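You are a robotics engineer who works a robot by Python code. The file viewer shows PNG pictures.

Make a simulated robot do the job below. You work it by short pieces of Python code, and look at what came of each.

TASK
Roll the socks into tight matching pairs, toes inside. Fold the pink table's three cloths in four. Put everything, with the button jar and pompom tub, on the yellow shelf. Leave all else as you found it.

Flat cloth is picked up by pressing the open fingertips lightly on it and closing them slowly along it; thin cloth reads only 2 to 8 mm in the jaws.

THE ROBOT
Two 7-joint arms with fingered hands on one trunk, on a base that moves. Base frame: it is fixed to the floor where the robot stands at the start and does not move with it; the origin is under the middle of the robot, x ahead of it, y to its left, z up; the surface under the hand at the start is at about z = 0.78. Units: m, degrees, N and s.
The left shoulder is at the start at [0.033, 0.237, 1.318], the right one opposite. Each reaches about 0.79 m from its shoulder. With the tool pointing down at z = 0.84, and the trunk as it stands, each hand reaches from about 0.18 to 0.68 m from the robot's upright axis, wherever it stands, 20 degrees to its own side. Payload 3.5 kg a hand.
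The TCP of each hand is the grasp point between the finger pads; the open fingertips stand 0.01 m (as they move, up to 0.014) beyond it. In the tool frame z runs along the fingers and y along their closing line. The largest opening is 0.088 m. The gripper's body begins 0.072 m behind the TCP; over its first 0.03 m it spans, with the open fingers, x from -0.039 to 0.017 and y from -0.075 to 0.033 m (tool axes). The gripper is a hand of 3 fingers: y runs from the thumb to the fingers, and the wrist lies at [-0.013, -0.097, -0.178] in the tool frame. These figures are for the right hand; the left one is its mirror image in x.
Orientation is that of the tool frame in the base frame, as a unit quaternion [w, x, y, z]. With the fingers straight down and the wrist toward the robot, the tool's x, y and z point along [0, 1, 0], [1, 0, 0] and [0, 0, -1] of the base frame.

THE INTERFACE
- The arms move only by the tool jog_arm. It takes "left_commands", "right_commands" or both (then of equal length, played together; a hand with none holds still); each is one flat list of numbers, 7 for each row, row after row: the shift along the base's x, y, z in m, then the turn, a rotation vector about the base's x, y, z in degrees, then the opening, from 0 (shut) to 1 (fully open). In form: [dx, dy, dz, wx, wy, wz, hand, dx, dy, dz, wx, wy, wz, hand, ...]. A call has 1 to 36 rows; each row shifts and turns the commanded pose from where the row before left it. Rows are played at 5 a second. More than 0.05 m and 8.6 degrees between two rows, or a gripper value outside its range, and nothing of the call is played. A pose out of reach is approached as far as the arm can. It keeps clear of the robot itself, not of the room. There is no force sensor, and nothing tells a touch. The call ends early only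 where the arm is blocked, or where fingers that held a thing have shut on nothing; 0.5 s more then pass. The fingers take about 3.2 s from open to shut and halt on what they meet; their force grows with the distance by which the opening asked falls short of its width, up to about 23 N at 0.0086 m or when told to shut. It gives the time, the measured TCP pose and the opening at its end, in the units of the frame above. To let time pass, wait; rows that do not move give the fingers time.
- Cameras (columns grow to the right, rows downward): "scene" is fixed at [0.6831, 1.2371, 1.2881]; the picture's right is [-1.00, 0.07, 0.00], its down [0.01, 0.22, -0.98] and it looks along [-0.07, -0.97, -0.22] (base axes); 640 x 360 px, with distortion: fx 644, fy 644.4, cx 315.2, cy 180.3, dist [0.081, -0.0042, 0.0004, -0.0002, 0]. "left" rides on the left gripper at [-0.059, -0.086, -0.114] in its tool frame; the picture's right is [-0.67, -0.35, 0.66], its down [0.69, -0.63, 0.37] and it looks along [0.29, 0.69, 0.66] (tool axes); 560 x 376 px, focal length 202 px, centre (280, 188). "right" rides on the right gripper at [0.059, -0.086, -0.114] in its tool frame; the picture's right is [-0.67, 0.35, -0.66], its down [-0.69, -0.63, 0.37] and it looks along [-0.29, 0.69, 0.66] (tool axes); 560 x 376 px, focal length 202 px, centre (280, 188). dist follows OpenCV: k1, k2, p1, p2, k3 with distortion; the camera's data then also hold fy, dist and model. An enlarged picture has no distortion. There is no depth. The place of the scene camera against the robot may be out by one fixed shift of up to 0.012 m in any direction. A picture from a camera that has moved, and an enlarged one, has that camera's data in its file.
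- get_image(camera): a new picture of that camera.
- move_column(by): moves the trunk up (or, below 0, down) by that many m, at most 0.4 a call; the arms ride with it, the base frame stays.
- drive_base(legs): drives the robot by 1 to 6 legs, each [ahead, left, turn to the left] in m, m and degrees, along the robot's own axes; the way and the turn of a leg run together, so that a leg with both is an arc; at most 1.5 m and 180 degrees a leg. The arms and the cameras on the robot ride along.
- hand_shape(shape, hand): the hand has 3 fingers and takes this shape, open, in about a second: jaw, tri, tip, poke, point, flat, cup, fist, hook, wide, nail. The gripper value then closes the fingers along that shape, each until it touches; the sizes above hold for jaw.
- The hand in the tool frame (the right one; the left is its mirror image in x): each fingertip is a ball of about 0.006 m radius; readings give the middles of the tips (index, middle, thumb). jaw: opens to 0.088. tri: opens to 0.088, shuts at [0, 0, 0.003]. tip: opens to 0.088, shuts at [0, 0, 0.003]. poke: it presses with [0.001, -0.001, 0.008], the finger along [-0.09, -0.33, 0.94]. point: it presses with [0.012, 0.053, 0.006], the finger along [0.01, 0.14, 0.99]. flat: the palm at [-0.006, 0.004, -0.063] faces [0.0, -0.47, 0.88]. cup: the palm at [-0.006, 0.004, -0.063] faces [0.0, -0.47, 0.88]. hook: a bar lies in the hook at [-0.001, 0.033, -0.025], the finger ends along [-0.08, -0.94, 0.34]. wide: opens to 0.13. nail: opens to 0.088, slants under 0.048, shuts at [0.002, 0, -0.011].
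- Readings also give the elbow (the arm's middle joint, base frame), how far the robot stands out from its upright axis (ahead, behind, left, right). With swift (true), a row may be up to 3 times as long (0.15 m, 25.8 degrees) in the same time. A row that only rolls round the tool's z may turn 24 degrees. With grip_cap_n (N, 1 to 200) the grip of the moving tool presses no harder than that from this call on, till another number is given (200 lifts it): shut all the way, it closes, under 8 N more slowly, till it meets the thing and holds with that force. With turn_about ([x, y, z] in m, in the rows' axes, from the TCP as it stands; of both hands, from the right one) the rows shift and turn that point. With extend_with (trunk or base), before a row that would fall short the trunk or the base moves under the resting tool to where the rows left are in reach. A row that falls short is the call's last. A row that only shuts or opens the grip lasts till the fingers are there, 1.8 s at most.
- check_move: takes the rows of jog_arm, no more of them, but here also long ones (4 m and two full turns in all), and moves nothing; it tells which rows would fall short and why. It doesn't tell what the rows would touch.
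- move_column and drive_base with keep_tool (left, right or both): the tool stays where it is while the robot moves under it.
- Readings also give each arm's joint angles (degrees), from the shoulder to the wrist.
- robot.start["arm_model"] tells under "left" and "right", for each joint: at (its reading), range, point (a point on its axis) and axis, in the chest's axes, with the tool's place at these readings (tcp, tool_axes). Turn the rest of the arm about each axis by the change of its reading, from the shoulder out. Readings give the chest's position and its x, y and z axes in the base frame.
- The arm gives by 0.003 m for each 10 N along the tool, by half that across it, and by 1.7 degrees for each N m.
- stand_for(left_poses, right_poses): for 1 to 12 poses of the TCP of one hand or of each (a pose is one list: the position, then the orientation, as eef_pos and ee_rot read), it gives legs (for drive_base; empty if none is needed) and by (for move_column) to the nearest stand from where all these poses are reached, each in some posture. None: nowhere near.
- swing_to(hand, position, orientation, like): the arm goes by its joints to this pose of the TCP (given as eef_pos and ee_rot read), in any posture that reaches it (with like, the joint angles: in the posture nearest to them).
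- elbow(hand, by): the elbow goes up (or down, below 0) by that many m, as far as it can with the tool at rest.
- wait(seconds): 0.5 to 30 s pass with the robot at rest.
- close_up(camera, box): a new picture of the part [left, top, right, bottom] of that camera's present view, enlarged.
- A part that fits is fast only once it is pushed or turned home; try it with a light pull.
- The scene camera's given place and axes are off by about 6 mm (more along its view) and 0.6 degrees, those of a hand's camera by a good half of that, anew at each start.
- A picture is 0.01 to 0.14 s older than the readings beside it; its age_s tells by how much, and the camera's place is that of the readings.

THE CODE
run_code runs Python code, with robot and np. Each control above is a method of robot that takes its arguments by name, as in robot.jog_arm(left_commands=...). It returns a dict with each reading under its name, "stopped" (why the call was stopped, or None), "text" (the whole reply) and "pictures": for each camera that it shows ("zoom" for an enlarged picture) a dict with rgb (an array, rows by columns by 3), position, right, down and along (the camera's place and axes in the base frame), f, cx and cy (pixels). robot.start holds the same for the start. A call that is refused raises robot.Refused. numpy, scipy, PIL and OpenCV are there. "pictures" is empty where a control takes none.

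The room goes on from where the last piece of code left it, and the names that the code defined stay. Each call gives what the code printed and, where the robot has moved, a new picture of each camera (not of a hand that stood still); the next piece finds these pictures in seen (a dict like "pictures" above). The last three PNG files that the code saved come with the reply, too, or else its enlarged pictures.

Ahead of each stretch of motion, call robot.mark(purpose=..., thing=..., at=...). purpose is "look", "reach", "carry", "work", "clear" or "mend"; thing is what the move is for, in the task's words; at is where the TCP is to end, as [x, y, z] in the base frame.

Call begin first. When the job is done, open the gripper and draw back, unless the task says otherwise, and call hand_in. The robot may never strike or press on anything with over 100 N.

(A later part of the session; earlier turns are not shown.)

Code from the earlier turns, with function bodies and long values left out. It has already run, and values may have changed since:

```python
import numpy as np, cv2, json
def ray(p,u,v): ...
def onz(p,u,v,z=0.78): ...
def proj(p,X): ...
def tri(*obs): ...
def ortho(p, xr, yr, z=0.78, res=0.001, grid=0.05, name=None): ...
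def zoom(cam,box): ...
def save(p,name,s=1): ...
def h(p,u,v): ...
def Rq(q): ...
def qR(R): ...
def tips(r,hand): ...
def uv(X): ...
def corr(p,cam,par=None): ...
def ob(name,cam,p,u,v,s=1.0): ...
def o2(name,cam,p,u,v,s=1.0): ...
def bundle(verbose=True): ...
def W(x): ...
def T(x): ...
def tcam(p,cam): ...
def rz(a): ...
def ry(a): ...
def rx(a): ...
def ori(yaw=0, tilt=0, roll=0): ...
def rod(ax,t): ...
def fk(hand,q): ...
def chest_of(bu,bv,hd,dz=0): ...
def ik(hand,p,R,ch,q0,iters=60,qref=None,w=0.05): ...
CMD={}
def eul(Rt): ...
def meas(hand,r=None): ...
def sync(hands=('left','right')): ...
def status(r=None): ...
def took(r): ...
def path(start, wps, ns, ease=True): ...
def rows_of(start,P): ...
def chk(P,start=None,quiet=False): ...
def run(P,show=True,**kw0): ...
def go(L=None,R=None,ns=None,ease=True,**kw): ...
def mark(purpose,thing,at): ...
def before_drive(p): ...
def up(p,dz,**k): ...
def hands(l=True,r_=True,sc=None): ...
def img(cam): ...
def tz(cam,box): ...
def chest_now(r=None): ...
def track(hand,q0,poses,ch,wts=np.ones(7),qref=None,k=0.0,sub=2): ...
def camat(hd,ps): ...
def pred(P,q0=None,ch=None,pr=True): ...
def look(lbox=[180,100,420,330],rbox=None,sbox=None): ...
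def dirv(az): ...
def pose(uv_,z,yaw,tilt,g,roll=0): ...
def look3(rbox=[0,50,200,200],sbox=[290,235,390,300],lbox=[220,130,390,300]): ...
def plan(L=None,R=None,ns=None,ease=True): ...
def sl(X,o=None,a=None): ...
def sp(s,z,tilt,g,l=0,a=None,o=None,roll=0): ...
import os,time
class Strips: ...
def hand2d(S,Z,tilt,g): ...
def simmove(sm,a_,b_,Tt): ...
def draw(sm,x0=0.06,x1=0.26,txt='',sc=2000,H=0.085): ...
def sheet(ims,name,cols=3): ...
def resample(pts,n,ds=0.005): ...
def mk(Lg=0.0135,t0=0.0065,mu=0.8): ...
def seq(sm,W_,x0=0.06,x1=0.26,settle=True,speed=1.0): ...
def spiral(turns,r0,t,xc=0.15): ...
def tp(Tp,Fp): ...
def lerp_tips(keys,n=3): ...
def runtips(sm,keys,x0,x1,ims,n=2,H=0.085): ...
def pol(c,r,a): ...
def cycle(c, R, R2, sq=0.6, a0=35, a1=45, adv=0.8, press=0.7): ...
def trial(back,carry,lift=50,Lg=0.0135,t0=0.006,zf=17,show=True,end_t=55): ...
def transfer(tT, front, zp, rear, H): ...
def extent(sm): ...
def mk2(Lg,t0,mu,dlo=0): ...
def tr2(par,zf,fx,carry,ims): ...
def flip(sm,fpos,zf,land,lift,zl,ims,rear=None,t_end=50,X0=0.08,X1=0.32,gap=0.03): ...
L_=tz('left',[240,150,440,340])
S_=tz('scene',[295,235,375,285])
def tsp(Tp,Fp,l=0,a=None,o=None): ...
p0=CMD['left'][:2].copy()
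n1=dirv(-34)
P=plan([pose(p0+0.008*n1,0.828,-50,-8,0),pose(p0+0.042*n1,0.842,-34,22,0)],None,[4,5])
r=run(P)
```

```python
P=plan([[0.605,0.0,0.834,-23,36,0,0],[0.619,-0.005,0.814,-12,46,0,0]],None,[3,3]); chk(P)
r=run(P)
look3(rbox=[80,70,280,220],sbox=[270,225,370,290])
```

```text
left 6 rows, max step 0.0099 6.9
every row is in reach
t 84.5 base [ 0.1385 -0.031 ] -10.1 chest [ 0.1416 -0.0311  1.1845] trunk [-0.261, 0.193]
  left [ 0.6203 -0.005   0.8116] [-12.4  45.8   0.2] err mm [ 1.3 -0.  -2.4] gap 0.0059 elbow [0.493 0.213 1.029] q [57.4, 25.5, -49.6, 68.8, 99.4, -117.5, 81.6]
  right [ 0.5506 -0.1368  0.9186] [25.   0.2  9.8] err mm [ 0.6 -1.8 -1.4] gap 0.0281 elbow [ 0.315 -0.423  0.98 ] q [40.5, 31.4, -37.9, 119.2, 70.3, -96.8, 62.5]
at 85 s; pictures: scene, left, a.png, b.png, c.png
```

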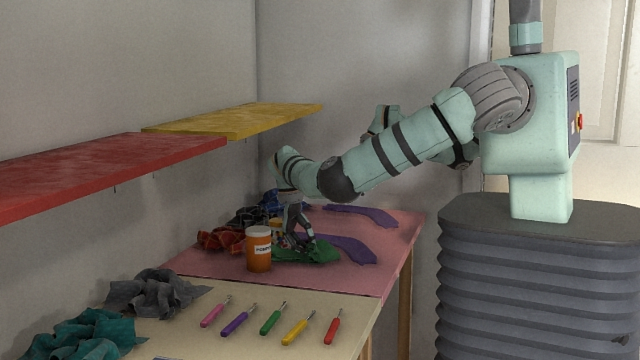

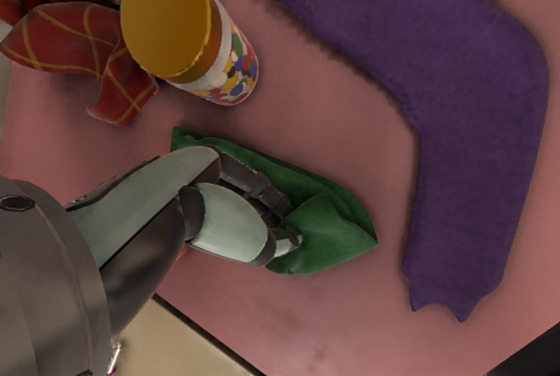

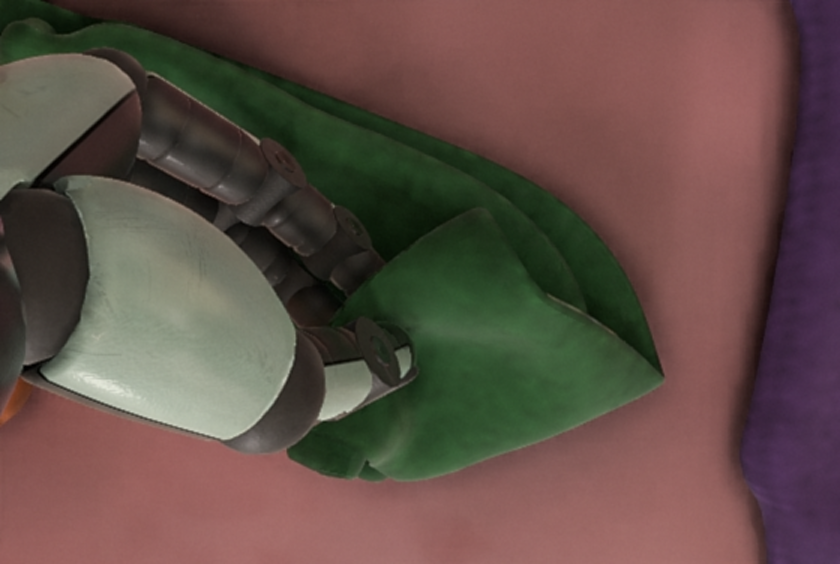

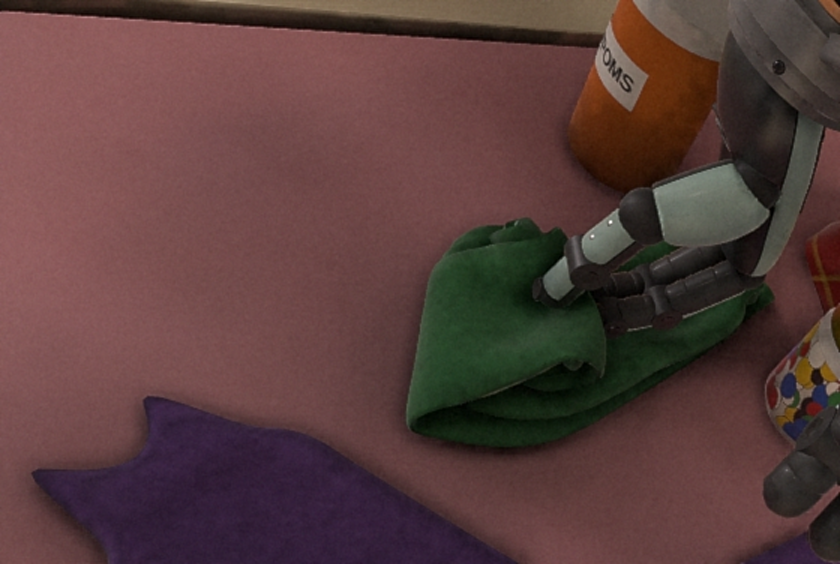

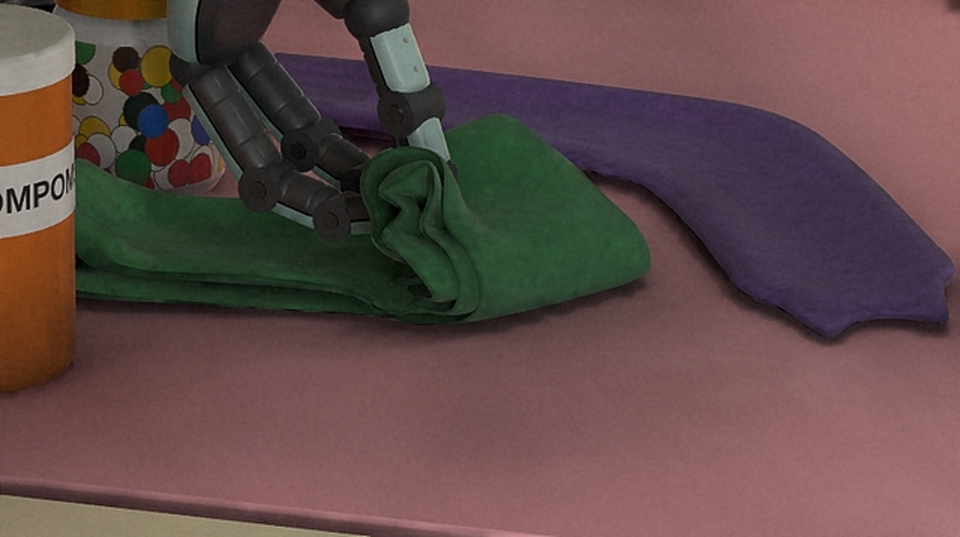

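```python
o1=np.array([0.619,-0.005]); a1=-8
mark('work','green socks',tsp((8,24),(40,26),a=a1,o=o1))
P=plan([tsp((0,31),(20,21),a=a1,o=o1,l=1),tsp((8,25),(40,25),a=a1,o=o1,l=2)],None,[3,4]); chk(P)
r=run(P,grip_cap_n=10)
look3(rbox=[80,70,280,220],sbox=[270,225,370,290])
```

```text
left 7 rows, max step 0.0046 8.0
every row is in reach
t 87.3 base [ 0.1385 -0.031 ] -10.1 chest [ 0.141  -0.0308  1.1845] trunk [-0.261, 0.193]
  left [ 0.6431 -0.0064  0.8071] [-8.2 -0.5  0.1] err mm [ 0.  -0.  -2.4] gap 0.0208 elbow [0.439 0.287 0.984] q [41.1, 34.4, -52.9, 103.2, 42.5, -93.8, 94.8]
  right [ 0.5505 -0.1365  0.9187] [25.   0.2  9.8] err mm [ 0.5 -1.5 -1.3] gap 0.0281 elbow [ 0.315 -0.423  0.98 ] q [40.5, 31.4, -37.9, 119.1, 70.4, -96.8, 62.5]
at 87 s; pictures: scene, left, a.png, b.png, c.png
```

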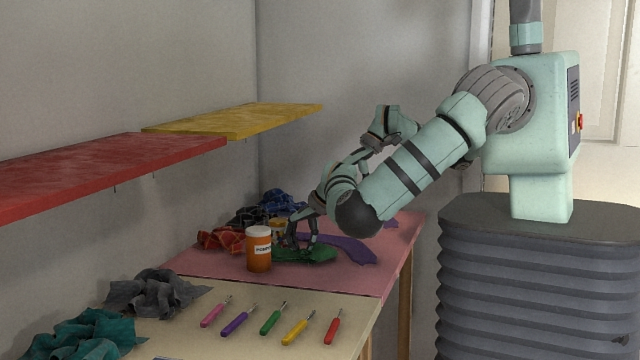

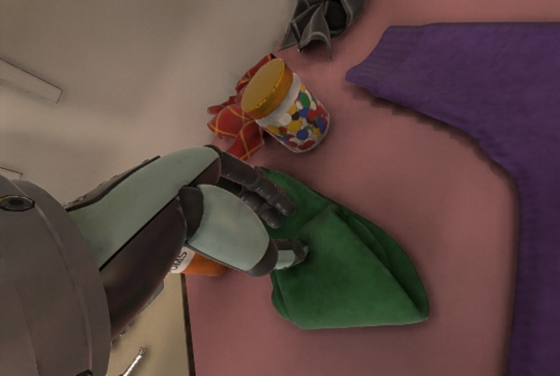

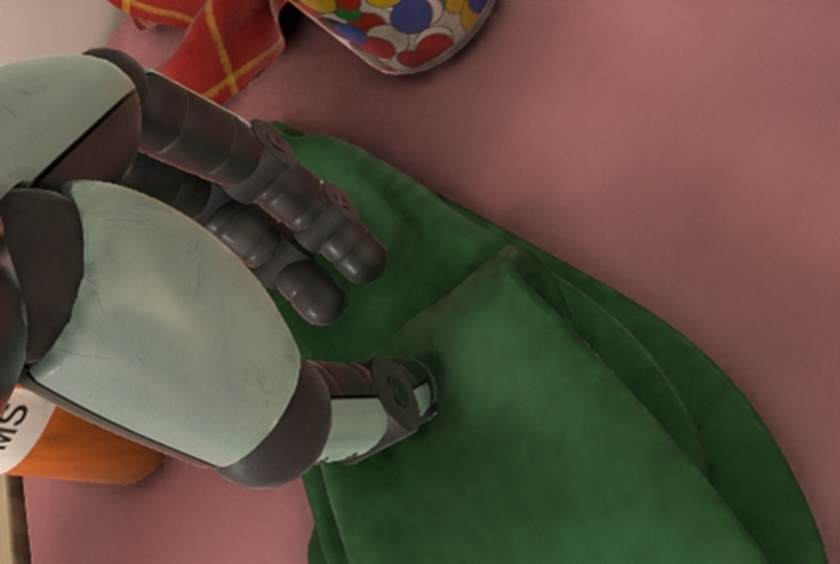

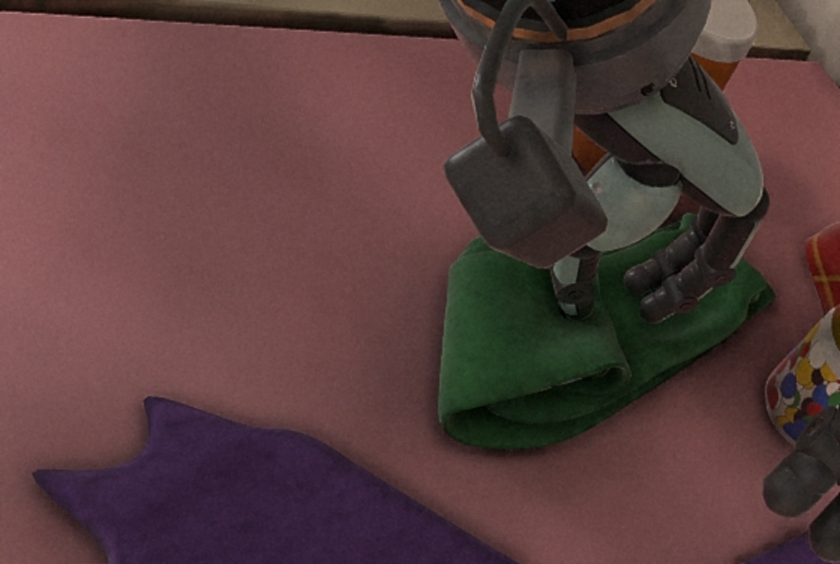

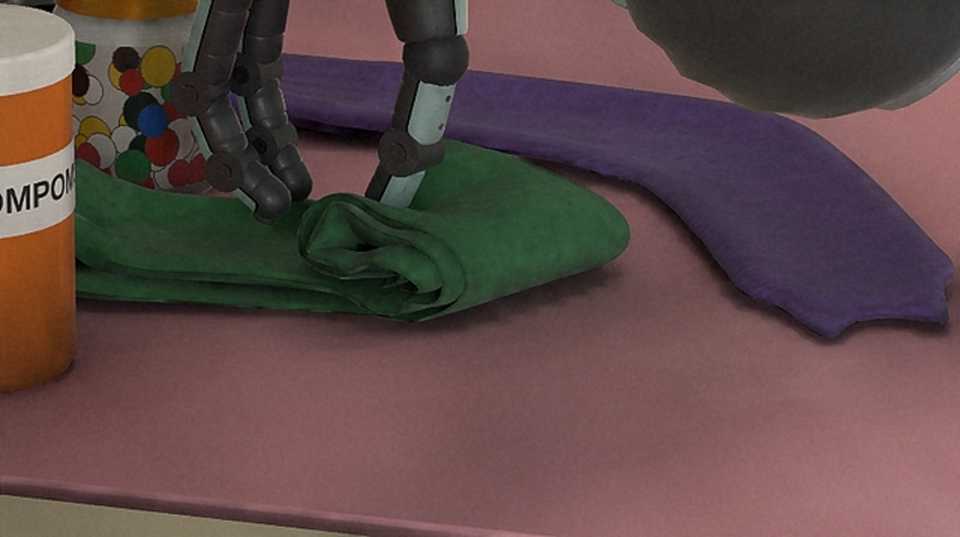

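```python
def trim(sm,xend):
    paths=[]
    for k,xe in enumerate(xend):
        p=sm.x[sm.id==k]; paths.append(p[:np.max(np.nonzero(p[:,0]<xe)[0])+1])
    s2=Strips(paths,Lg=(sm.B/9.81)**(1/3),mu=sm.mu); s2.t0=sm.t0; return s2
junk=[]
sb=mk2(0.0125,0.005,0.9,-8)
keys=[((120,50),(178,22)),((100,40),(172,13)),((90,36),(152,13)),((90,50),(156,40))]; runtips(sb,keys,0,0.2,None); sb.caps=None; sb.step(500)
sb=flip(sb,34,13,100,58,28,junk); print(sb.turns(),extent(sb),sb.x[sb.id==0][-1],sb.x[sb.id==1][-1])
r_,fr,H=extent(sb); sb=trim(sb,[fr/1000+0.092,fr/1000+0.086]); sb.step(300)
ims=[draw(sb,0.12,0.36)]
def size(sm):
    p=sm.x*1000; return round(p[:,0].max()-p[:,0].min()),round(p[:,1].max())
t0=time.time()
for land in (84,98):
    loc=[]; s2=flip(sb.copy(),32,16,land,55,32,loc,X0=0.12,X1=0.36,gap=0.05); ims+=loc; print('flip',land,s2.turns(),size(s2))
# squeeze round and turn
s2=sb.copy(); loc=[]
c=(r_+fr)/2+6
keys=[((r_-14,45),(fr+10,50)),((r_-12,6.5),(fr+8,20)),((c-16,7),(c+14,27)),((c-8,20),(c+27,27)),((c+6,34),(c+38,22)),((c+22,42),(c+44,16)),((c+38,36),(c+74,18)),((c+44,30),(c+84,26)),((c+44,60),(c+84,60))]
runtips(s2,keys,0.12,0.36,loc); s2.caps=None; s2.step(2000); loc.append(draw(s2,0.12,0.36)); ims+=loc; print('B',s2.turns(),size(s2))
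print(time.time()-t0); sheet([cv2.resize(i,(336,119)) for i in ims],'a.png',5)
```

```text
[365, 191] (np.float64(141.05500507019318), np.float64(198.49143922234623), np.float64(27.10171528992711)) [0.358  0.0014] [0.3667 0.0024]
flip 84 [373, 187] (133, 27)
flip 98 [348, 163] (129, 28)
B [368, 190] (145, 27)
13.143697023391724
at 87 s; pictures: a.png
```

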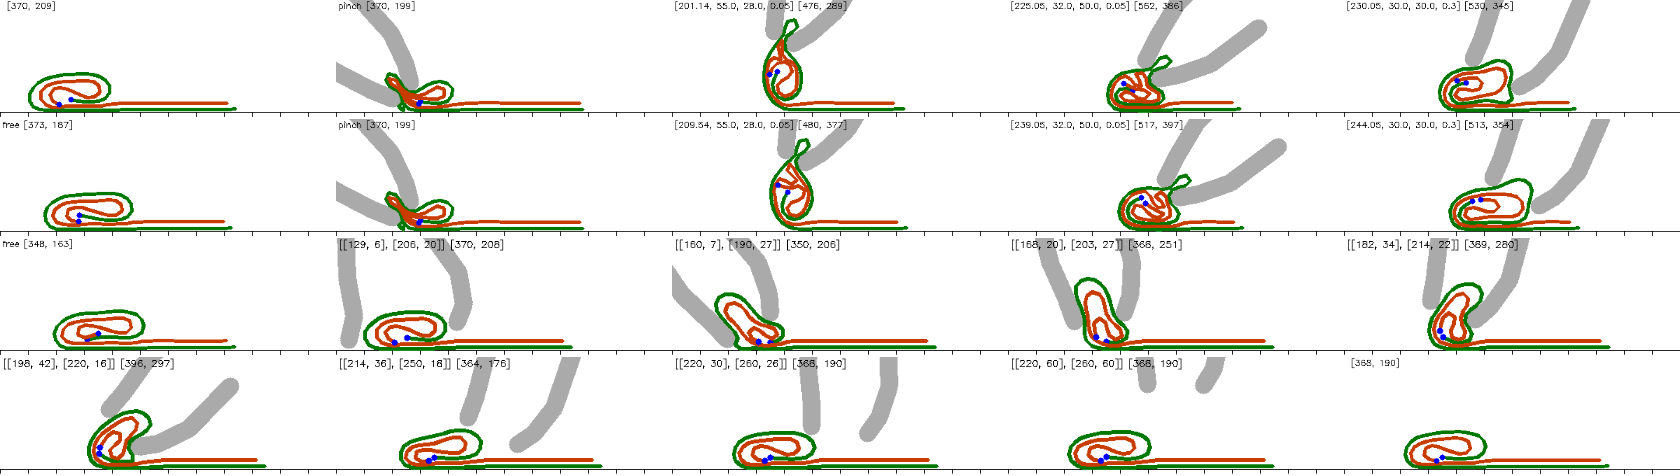

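```python
ortho(tz('left',[230,150,450,350]),(0.52,0.76),(-0.1,0.1),z=0.80,res=0.0003,grid=0.02,name='d.png')
o2_=np.array([0.582,-0.008]); a2_=-14
k=dict(a=a2_,o=o2_)
mark('work','green socks',sp(32,16,-35,0,**k))
P=plan([tsp((36,42),(74,44),a=-10,o=o2_,l=3),tsp((-14,38),(40,46),**k),tsp((-15,6.5),(38,16),**k)],None,[3,4,4]); chk(P)
r=run(P,grip_cap_n=10)
save(zoom('right',[80,70,280,220]),'b.png',1.5); save(zoom('scene',[270,225,370,290]),'c.png',1.5)
```

```text
left 11 rows, max step 0.0141 2.1
every row is in reach
t 90.0 base [ 0.1385 -0.031 ] -10.1 chest [ 0.14   -0.0308  1.185 ] trunk [-0.261, 0.193]
  left [ 0.5933 -0.0104  0.7954] [-14.  -10.5   0.2] err mm [ 0.5  0.3 -0.3] gap 0.0424 elbow [0.405 0.312 0.966] q [33.4, 37.0, -59.7, 113.4, 22.9, -88.6, 98.2]
  right [ 0.5502 -0.1366  0.9188] [25.   0.2  9.8] err mm [ 0.2 -1.6 -1.2] gap 0.0281 elbow [ 0.315 -0.423  0.981] q [40.5, 31.4, -37.9, 118.9, 70.3, -96.6, 62.3]
at 90 s; pictures: scene, left, d.png, b.png, c.png
```

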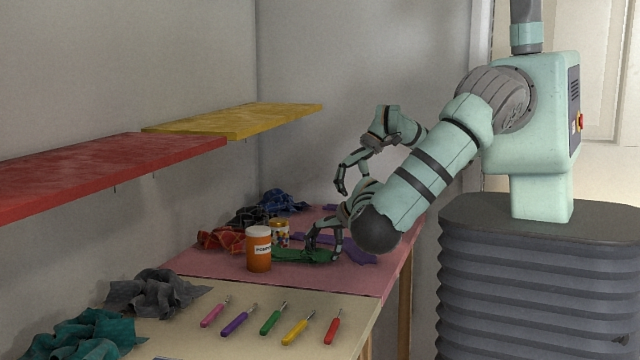

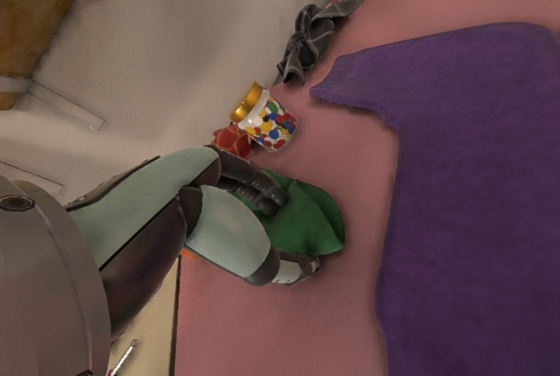

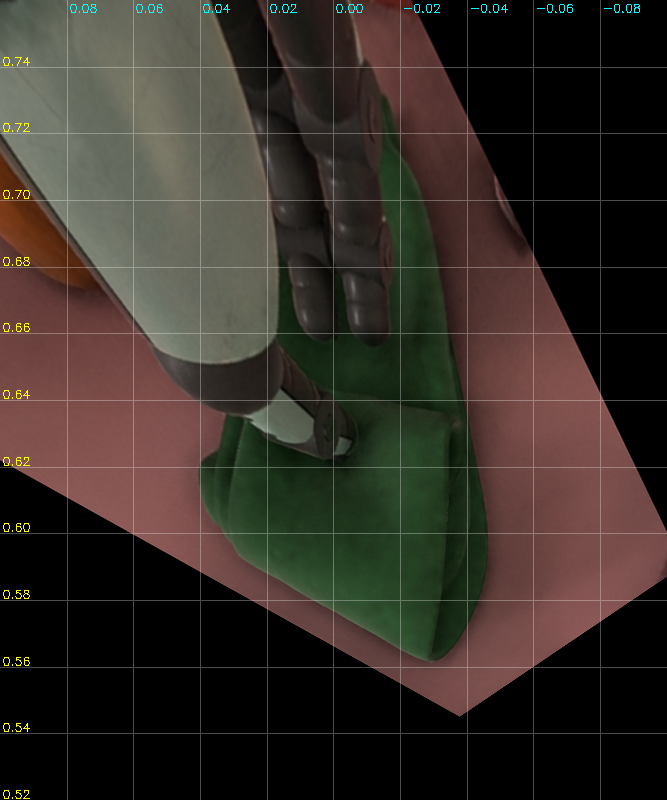

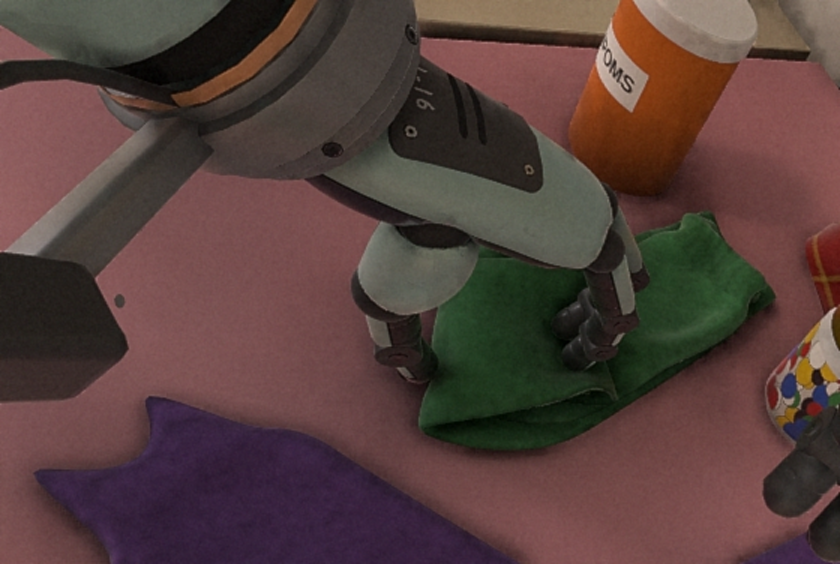

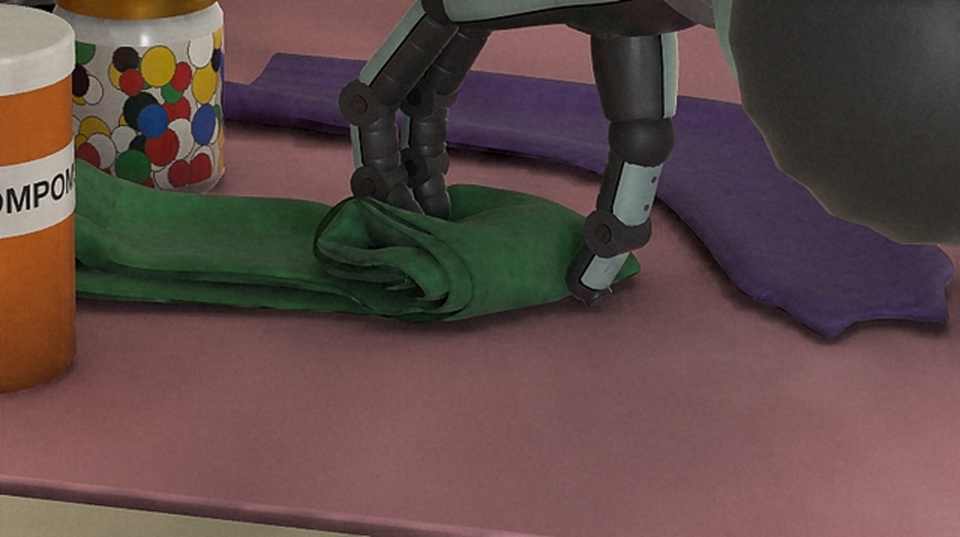

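```python
r=go([tsp((10,6.5),(37,16),**k),sp(29,17,-35,0.05,**k)],None,[5,3],ease=False,grip_cap_n=8); print(r['left_fingertips'])
mark('work','green socks',[0.535,0.075,0.815])
P=plan([[0.597,0.0,0.814,-16,-27,0,0.05],[0.565,0.05,0.817,-27,-20,0,0.05],[0.533,0.075,0.820,-36,-12,0,0.05]],None,[3,4,4]); chk(P)
r=run(P)
look3(rbox=[30,60,250,210],sbox=[270,225,380,295])
```

```text
t 94.2 base [ 0.1385 -0.031 ] -10.1 chest [ 0.1403 -0.0306  1.1851] trunk [-0.261, 0.193]
  left [ 0.6102 -0.0148  0.797 ] [-14.  -35.2   0. ] err mm [ 0.1  0.2 -2. ] gap 0.0146 elbow [0.377 0.316 0.949] q [28.1, 36.0, -66.6, 107.9, -17.8, -78.3, 112.6]
  right [ 0.5504 -0.1365  0.9188] [25.   0.2  9.8] err mm [ 0.4 -1.5 -1.2] gap 0.0281 elbow [ 0.315 -0.423  0.981] q [40.5, 31.4, -37.9, 118.9, 70.3, -96.6, 62.3]
[[-0.004, 0.0121, 0.0024], [0.0103, 0.0127, 0.0032], [-0.0009, -0.01, 0.0004]]
left 11 rows, max step 0.0169 3.7
every row is in reach
t 97.0 base [ 0.1385 -0.031 ] -10.1 chest [ 0.1406 -0.0301  1.1852] trunk [-0.261, 0.193]
  left [0.5338 0.0757 0.8178] [-36.1 -12.2   0. ] err mm [ 0.8  0.7 -2.2] gap 0.0105 elbow [0.39  0.429 1.076] q [34.7, 68.3, -72.1, 131.5, 11.4, -56.6, 90.8]
  right [ 0.5507 -0.1361  0.9186] [25.   0.2  9.7] err mm [ 0.7 -1.1 -1.4] gap 0.0281 elbow [ 0.315 -0.423  0.981] q [40.5, 31.3, -37.9, 118.9, 70.2, -96.6, 62.2]
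at 97 s; pictures: scene, left, a.png, b.png, c.png
```

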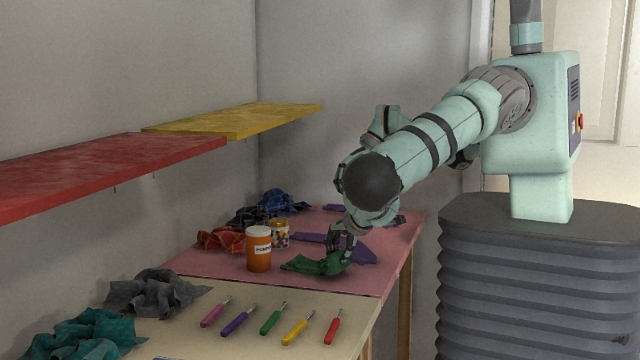

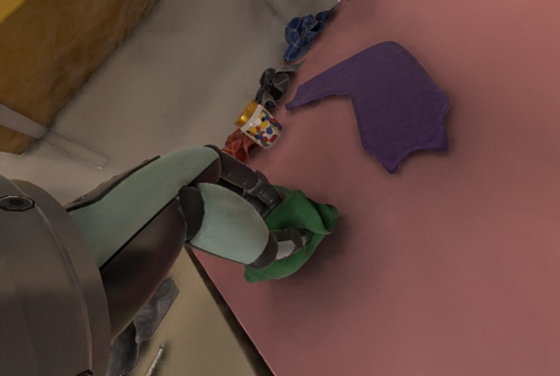

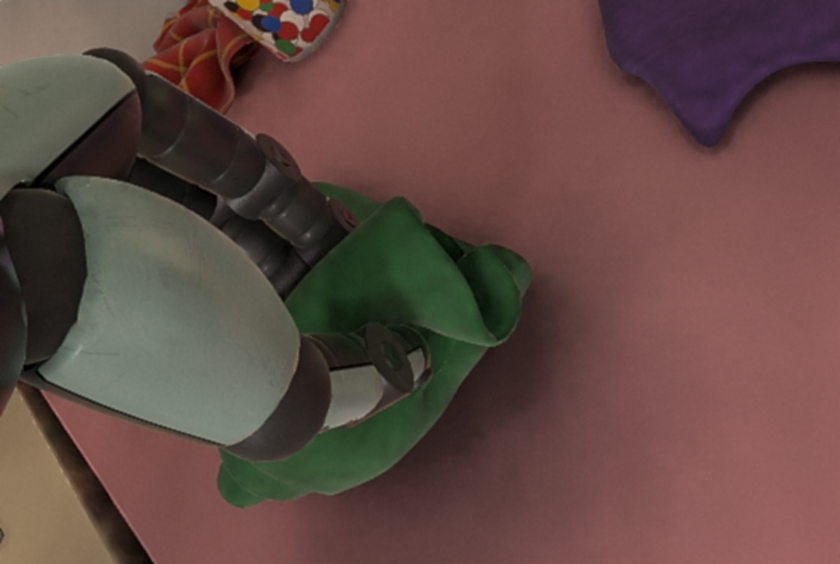

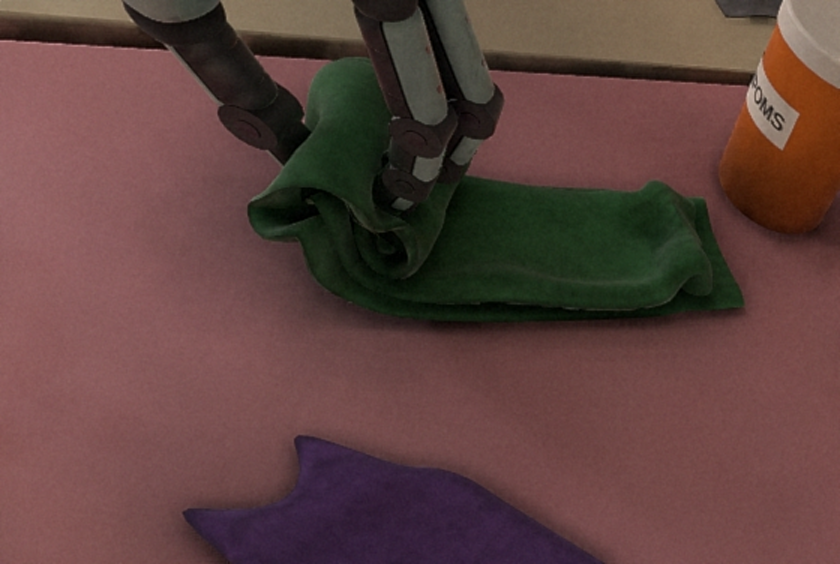

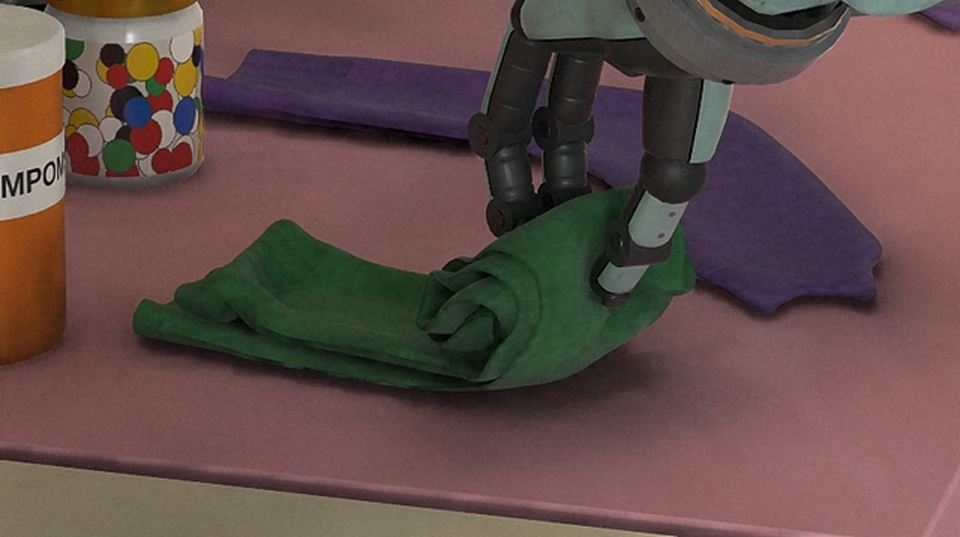

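```python
ortho(tz('right',[30,60,250,210]),(0.48,0.72),(-0.04,0.16),z=0.792,res=0.0003,grid=0.02,name='c.png')
```

```text
at 97 s; pictures: c.png
```

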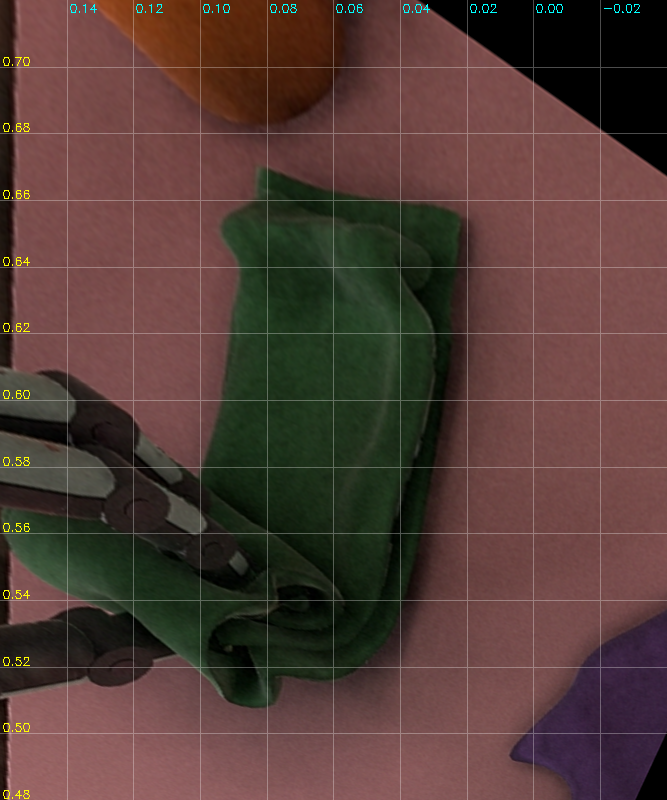

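```python
mark('work','green socks',[0.597,0.062,0.818])
P=plan([[0.548,0.072,0.832,-32,4,0,0.05],[0.574,0.067,0.834,-22,22,0,0.05],[0.597,0.062,0.818,-14,38,0,0.05]],None,[3,3,3]); chk(P)
r=run(P)
look3(rbox=[60,60,260,200],sbox=[260,225,360,295])
```

```text
left 9 rows, max step 0.0115 7.2
every row is in reach
t 99.2 base [ 0.1385 -0.031 ] -10.1 chest [ 0.1419 -0.031   1.185 ] trunk [-0.261, 0.193]
  left [0.5976 0.0615 0.816 ] [-14.2  37.9  -0.2] err mm [ 0.6 -0.5 -2. ] gap 0.01 elbow [0.507 0.308 1.116] q [67.8, 49.8, -79.4, 92.9, 100.9, -85.4, 79.4]
  right [ 0.5509 -0.1366  0.9185] [25.   0.2  9.8] err mm [ 0.9 -1.6 -1.5] gap 0.0281 elbow [ 0.315 -0.423  0.981] q [40.5, 31.4, -38.0, 119.2, 70.2, -96.7, 62.5]
at 99 s; pictures: scene, left, a.png, b.png, c.png
```

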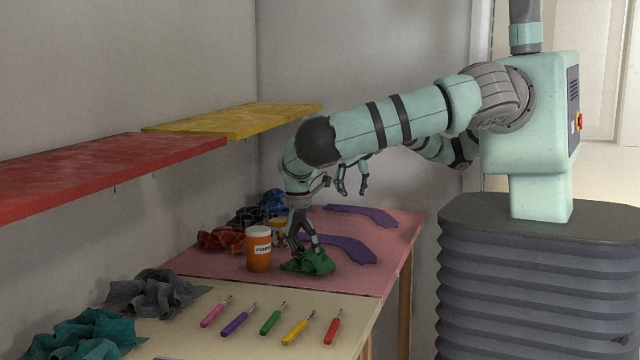

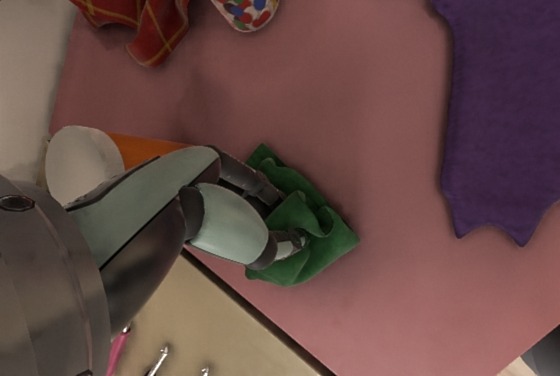

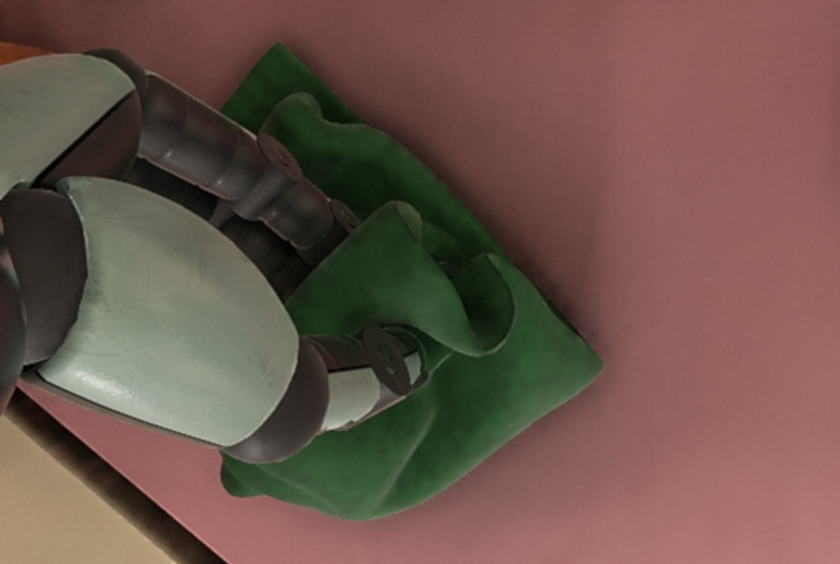

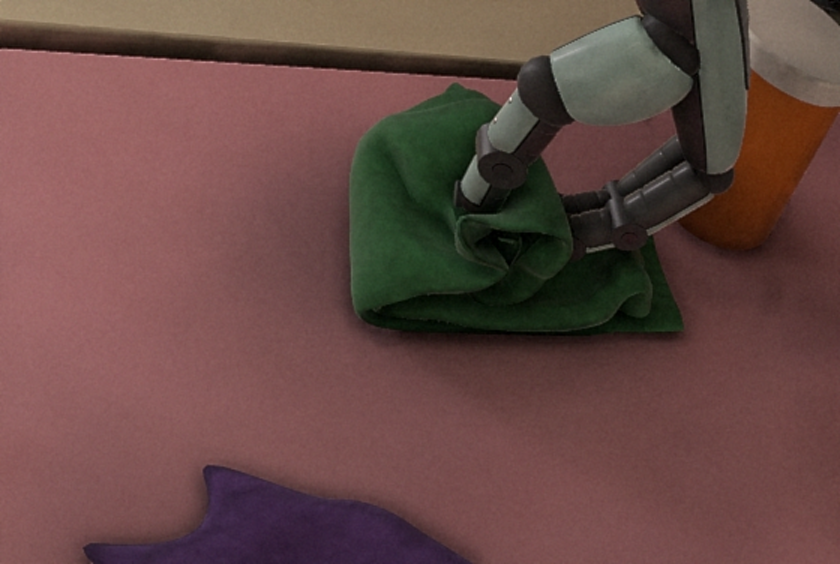

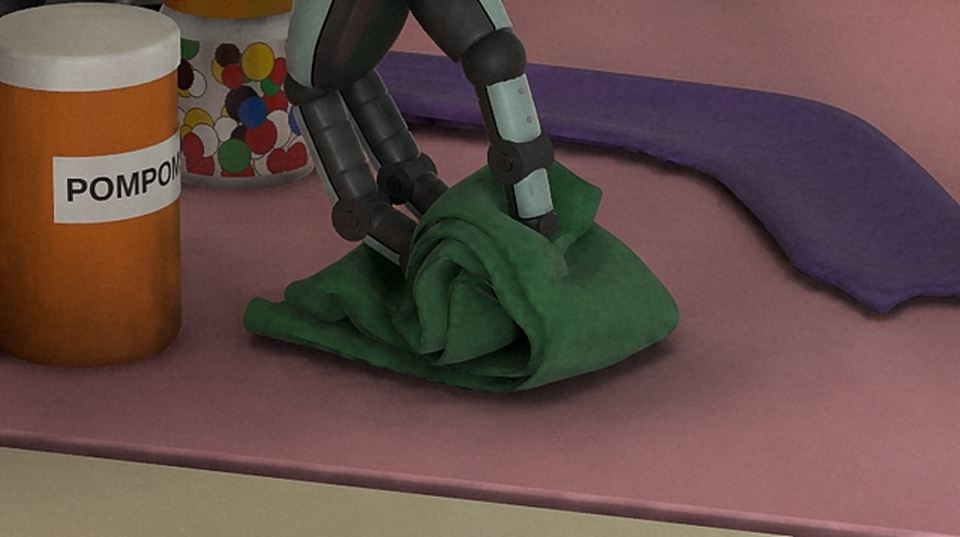

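```python
S_=tz('scene',[280,240,340,282]); R_=tz('right',[130,80,240,150]); L_=tz('left',[230,140,370,300])
def bright(p,g=1.8):
    im=p['rgb'] if isinstance(p,dict) else p
    return (255*np.clip((im/255.)*g,0,1)**0.85).astype(np.uint8)
save(bright(S_),'a.png',2); save(bright(R_),'b.png',2); save(bright(L_),'c.png',1.5)
```

```text
at 99 s; pictures: a.png, b.png, c.png
```

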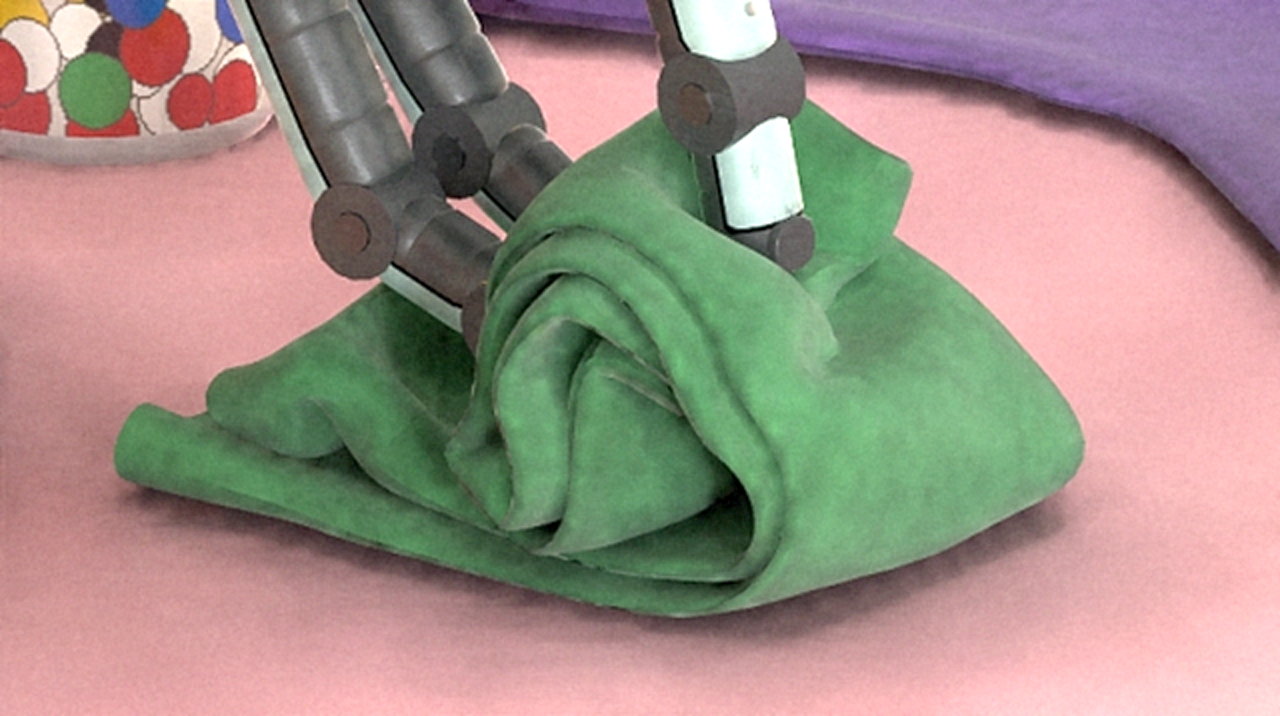

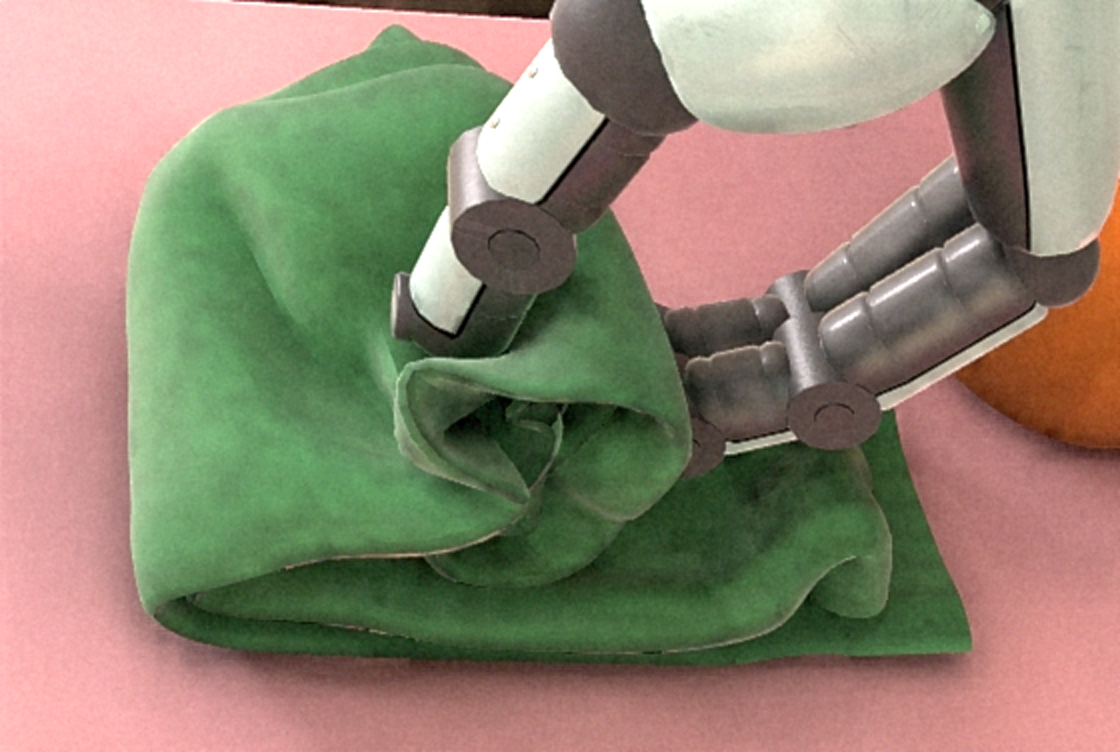

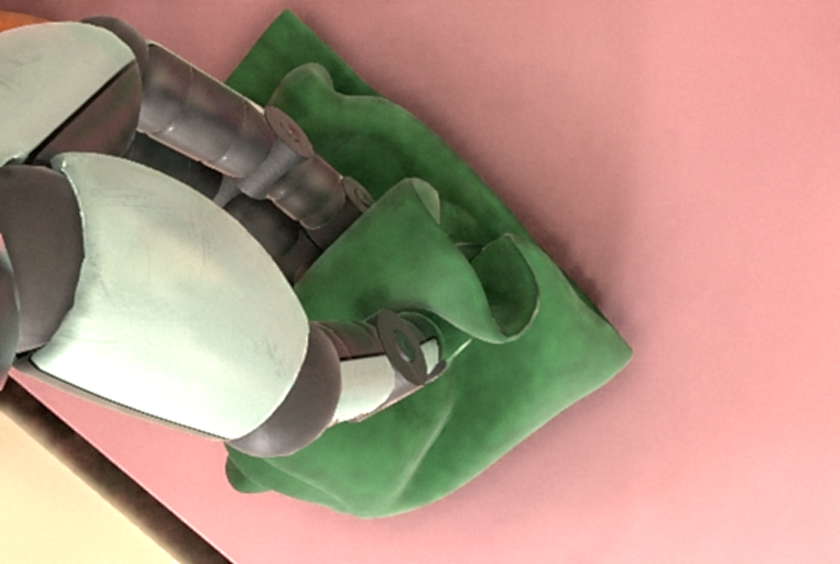

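```python
mark('work','green socks',[0.614,0.048,0.817])
P=plan([[0.603,0.054,0.824,-17,44,0,0.05],[0.614,0.048,0.817,-19,52,0,0.05]],None,[2,2]); chk(P)
r=run(P)
def ends(sb,rb,lb=[220,140,380,310]):
    save(bright(zoom('scene',sb),1.6),'a.png',1.5); save(bright(zoom('right',rb),1.6),'b.png',1.5); save(bright(zoom('left',lb),1.5),'c.png',1.2)
ends([275,235,345,282],[125,80,245,160])
```

```text
left 4 rows, max step 0.0077 4.7
every row is in reach
t 100.3 base [ 0.1385 -0.031 ] -10.1 chest [ 0.142  -0.0314  1.185 ] trunk [-0.261, 0.193]
  left [0.6154 0.0485 0.8149] [-19.3  51.7  -0.1] err mm [ 1.4  0.5 -2.1] gap 0.01 elbow [0.523 0.245 1.106] q [71.6, 37.9, -80.3, 69.5, 119.4, -98.2, 65.8]
  right [ 0.5509 -0.1368  0.9185] [25.   0.2  9.8] err mm [ 0.9 -1.8 -1.5] gap 0.0281 elbow [ 0.315 -0.423  0.981] q [40.4, 31.4, -38.0, 119.2, 70.2, -96.8, 62.5]
at 101 s; pictures: scene, left, a.png, b.png, c.png
```

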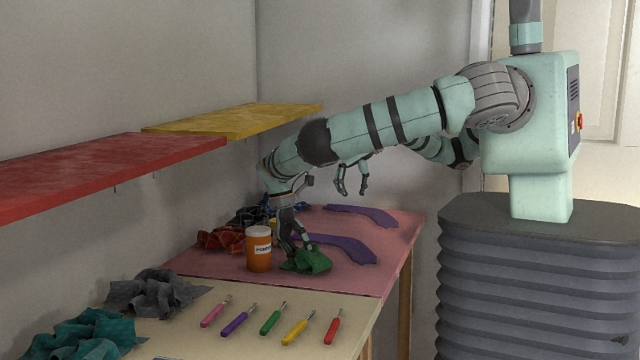

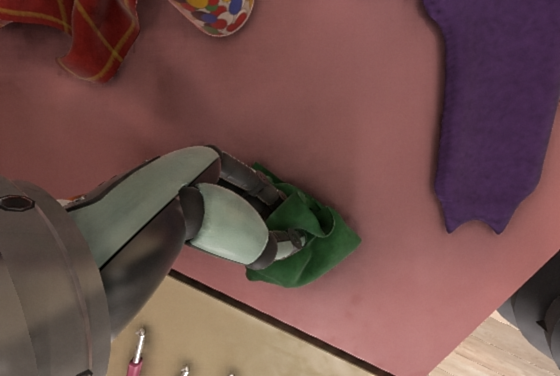

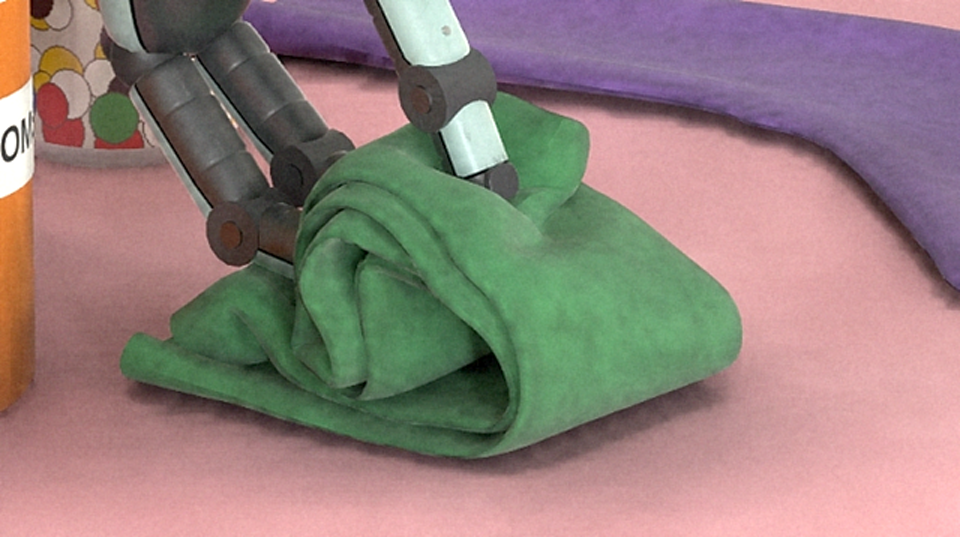

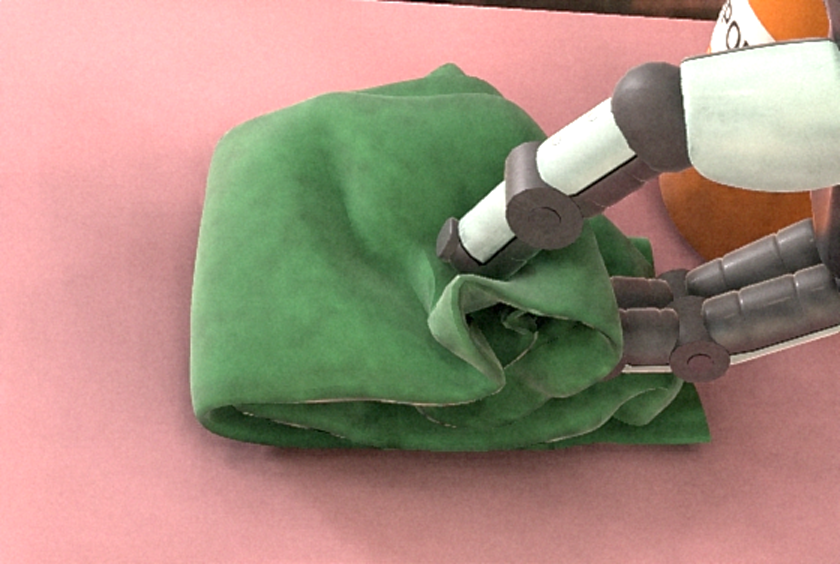

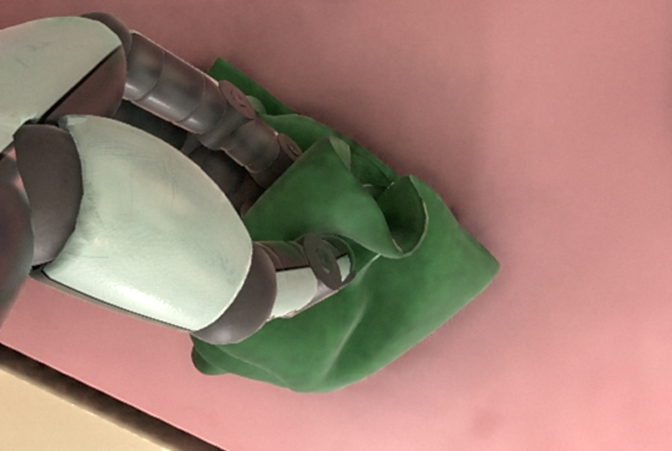

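```python
mark('work','green socks',[0.592,0.05,0.817])
P=plan([[0.606,0.049,0.834,-17,56,0,0.05],[0.590,0.051,0.830,-14,60,0,0.05],[0.592,0.051,0.816,-14,60,0,0.05]],None,[2,2,2]); chk(P)
r=run(P)
ends([275,235,345,282],[115,80,235,160])
```

```text
left 6 rows, max step 0.0097 3.1
every row is in reach
t 103.1 base [ 0.1385 -0.031 ] -10.1 chest [ 0.1418 -0.031   1.185 ] trunk [-0.261, 0.193]
  left [0.5932 0.0509 0.8141] [-14.3  59.7   0.1] err mm [ 1.2 -0.1 -1.9] gap 0.01 elbow [0.522 0.239 1.101] q [71.4, 36.6, -82.1, 66.5, 128.3, -103.2, 70.2]
  right [ 0.5507 -0.1366  0.9186] [25.   0.2  9.8] err mm [ 0.7 -1.6 -1.4] gap 0.0281 elbow [ 0.315 -0.423  0.981] q [40.4, 31.4, -38.0, 119.2, 70.2, -96.7, 62.5]
at 104 s; pictures: scene, left, a.png, b.png, c.png
```

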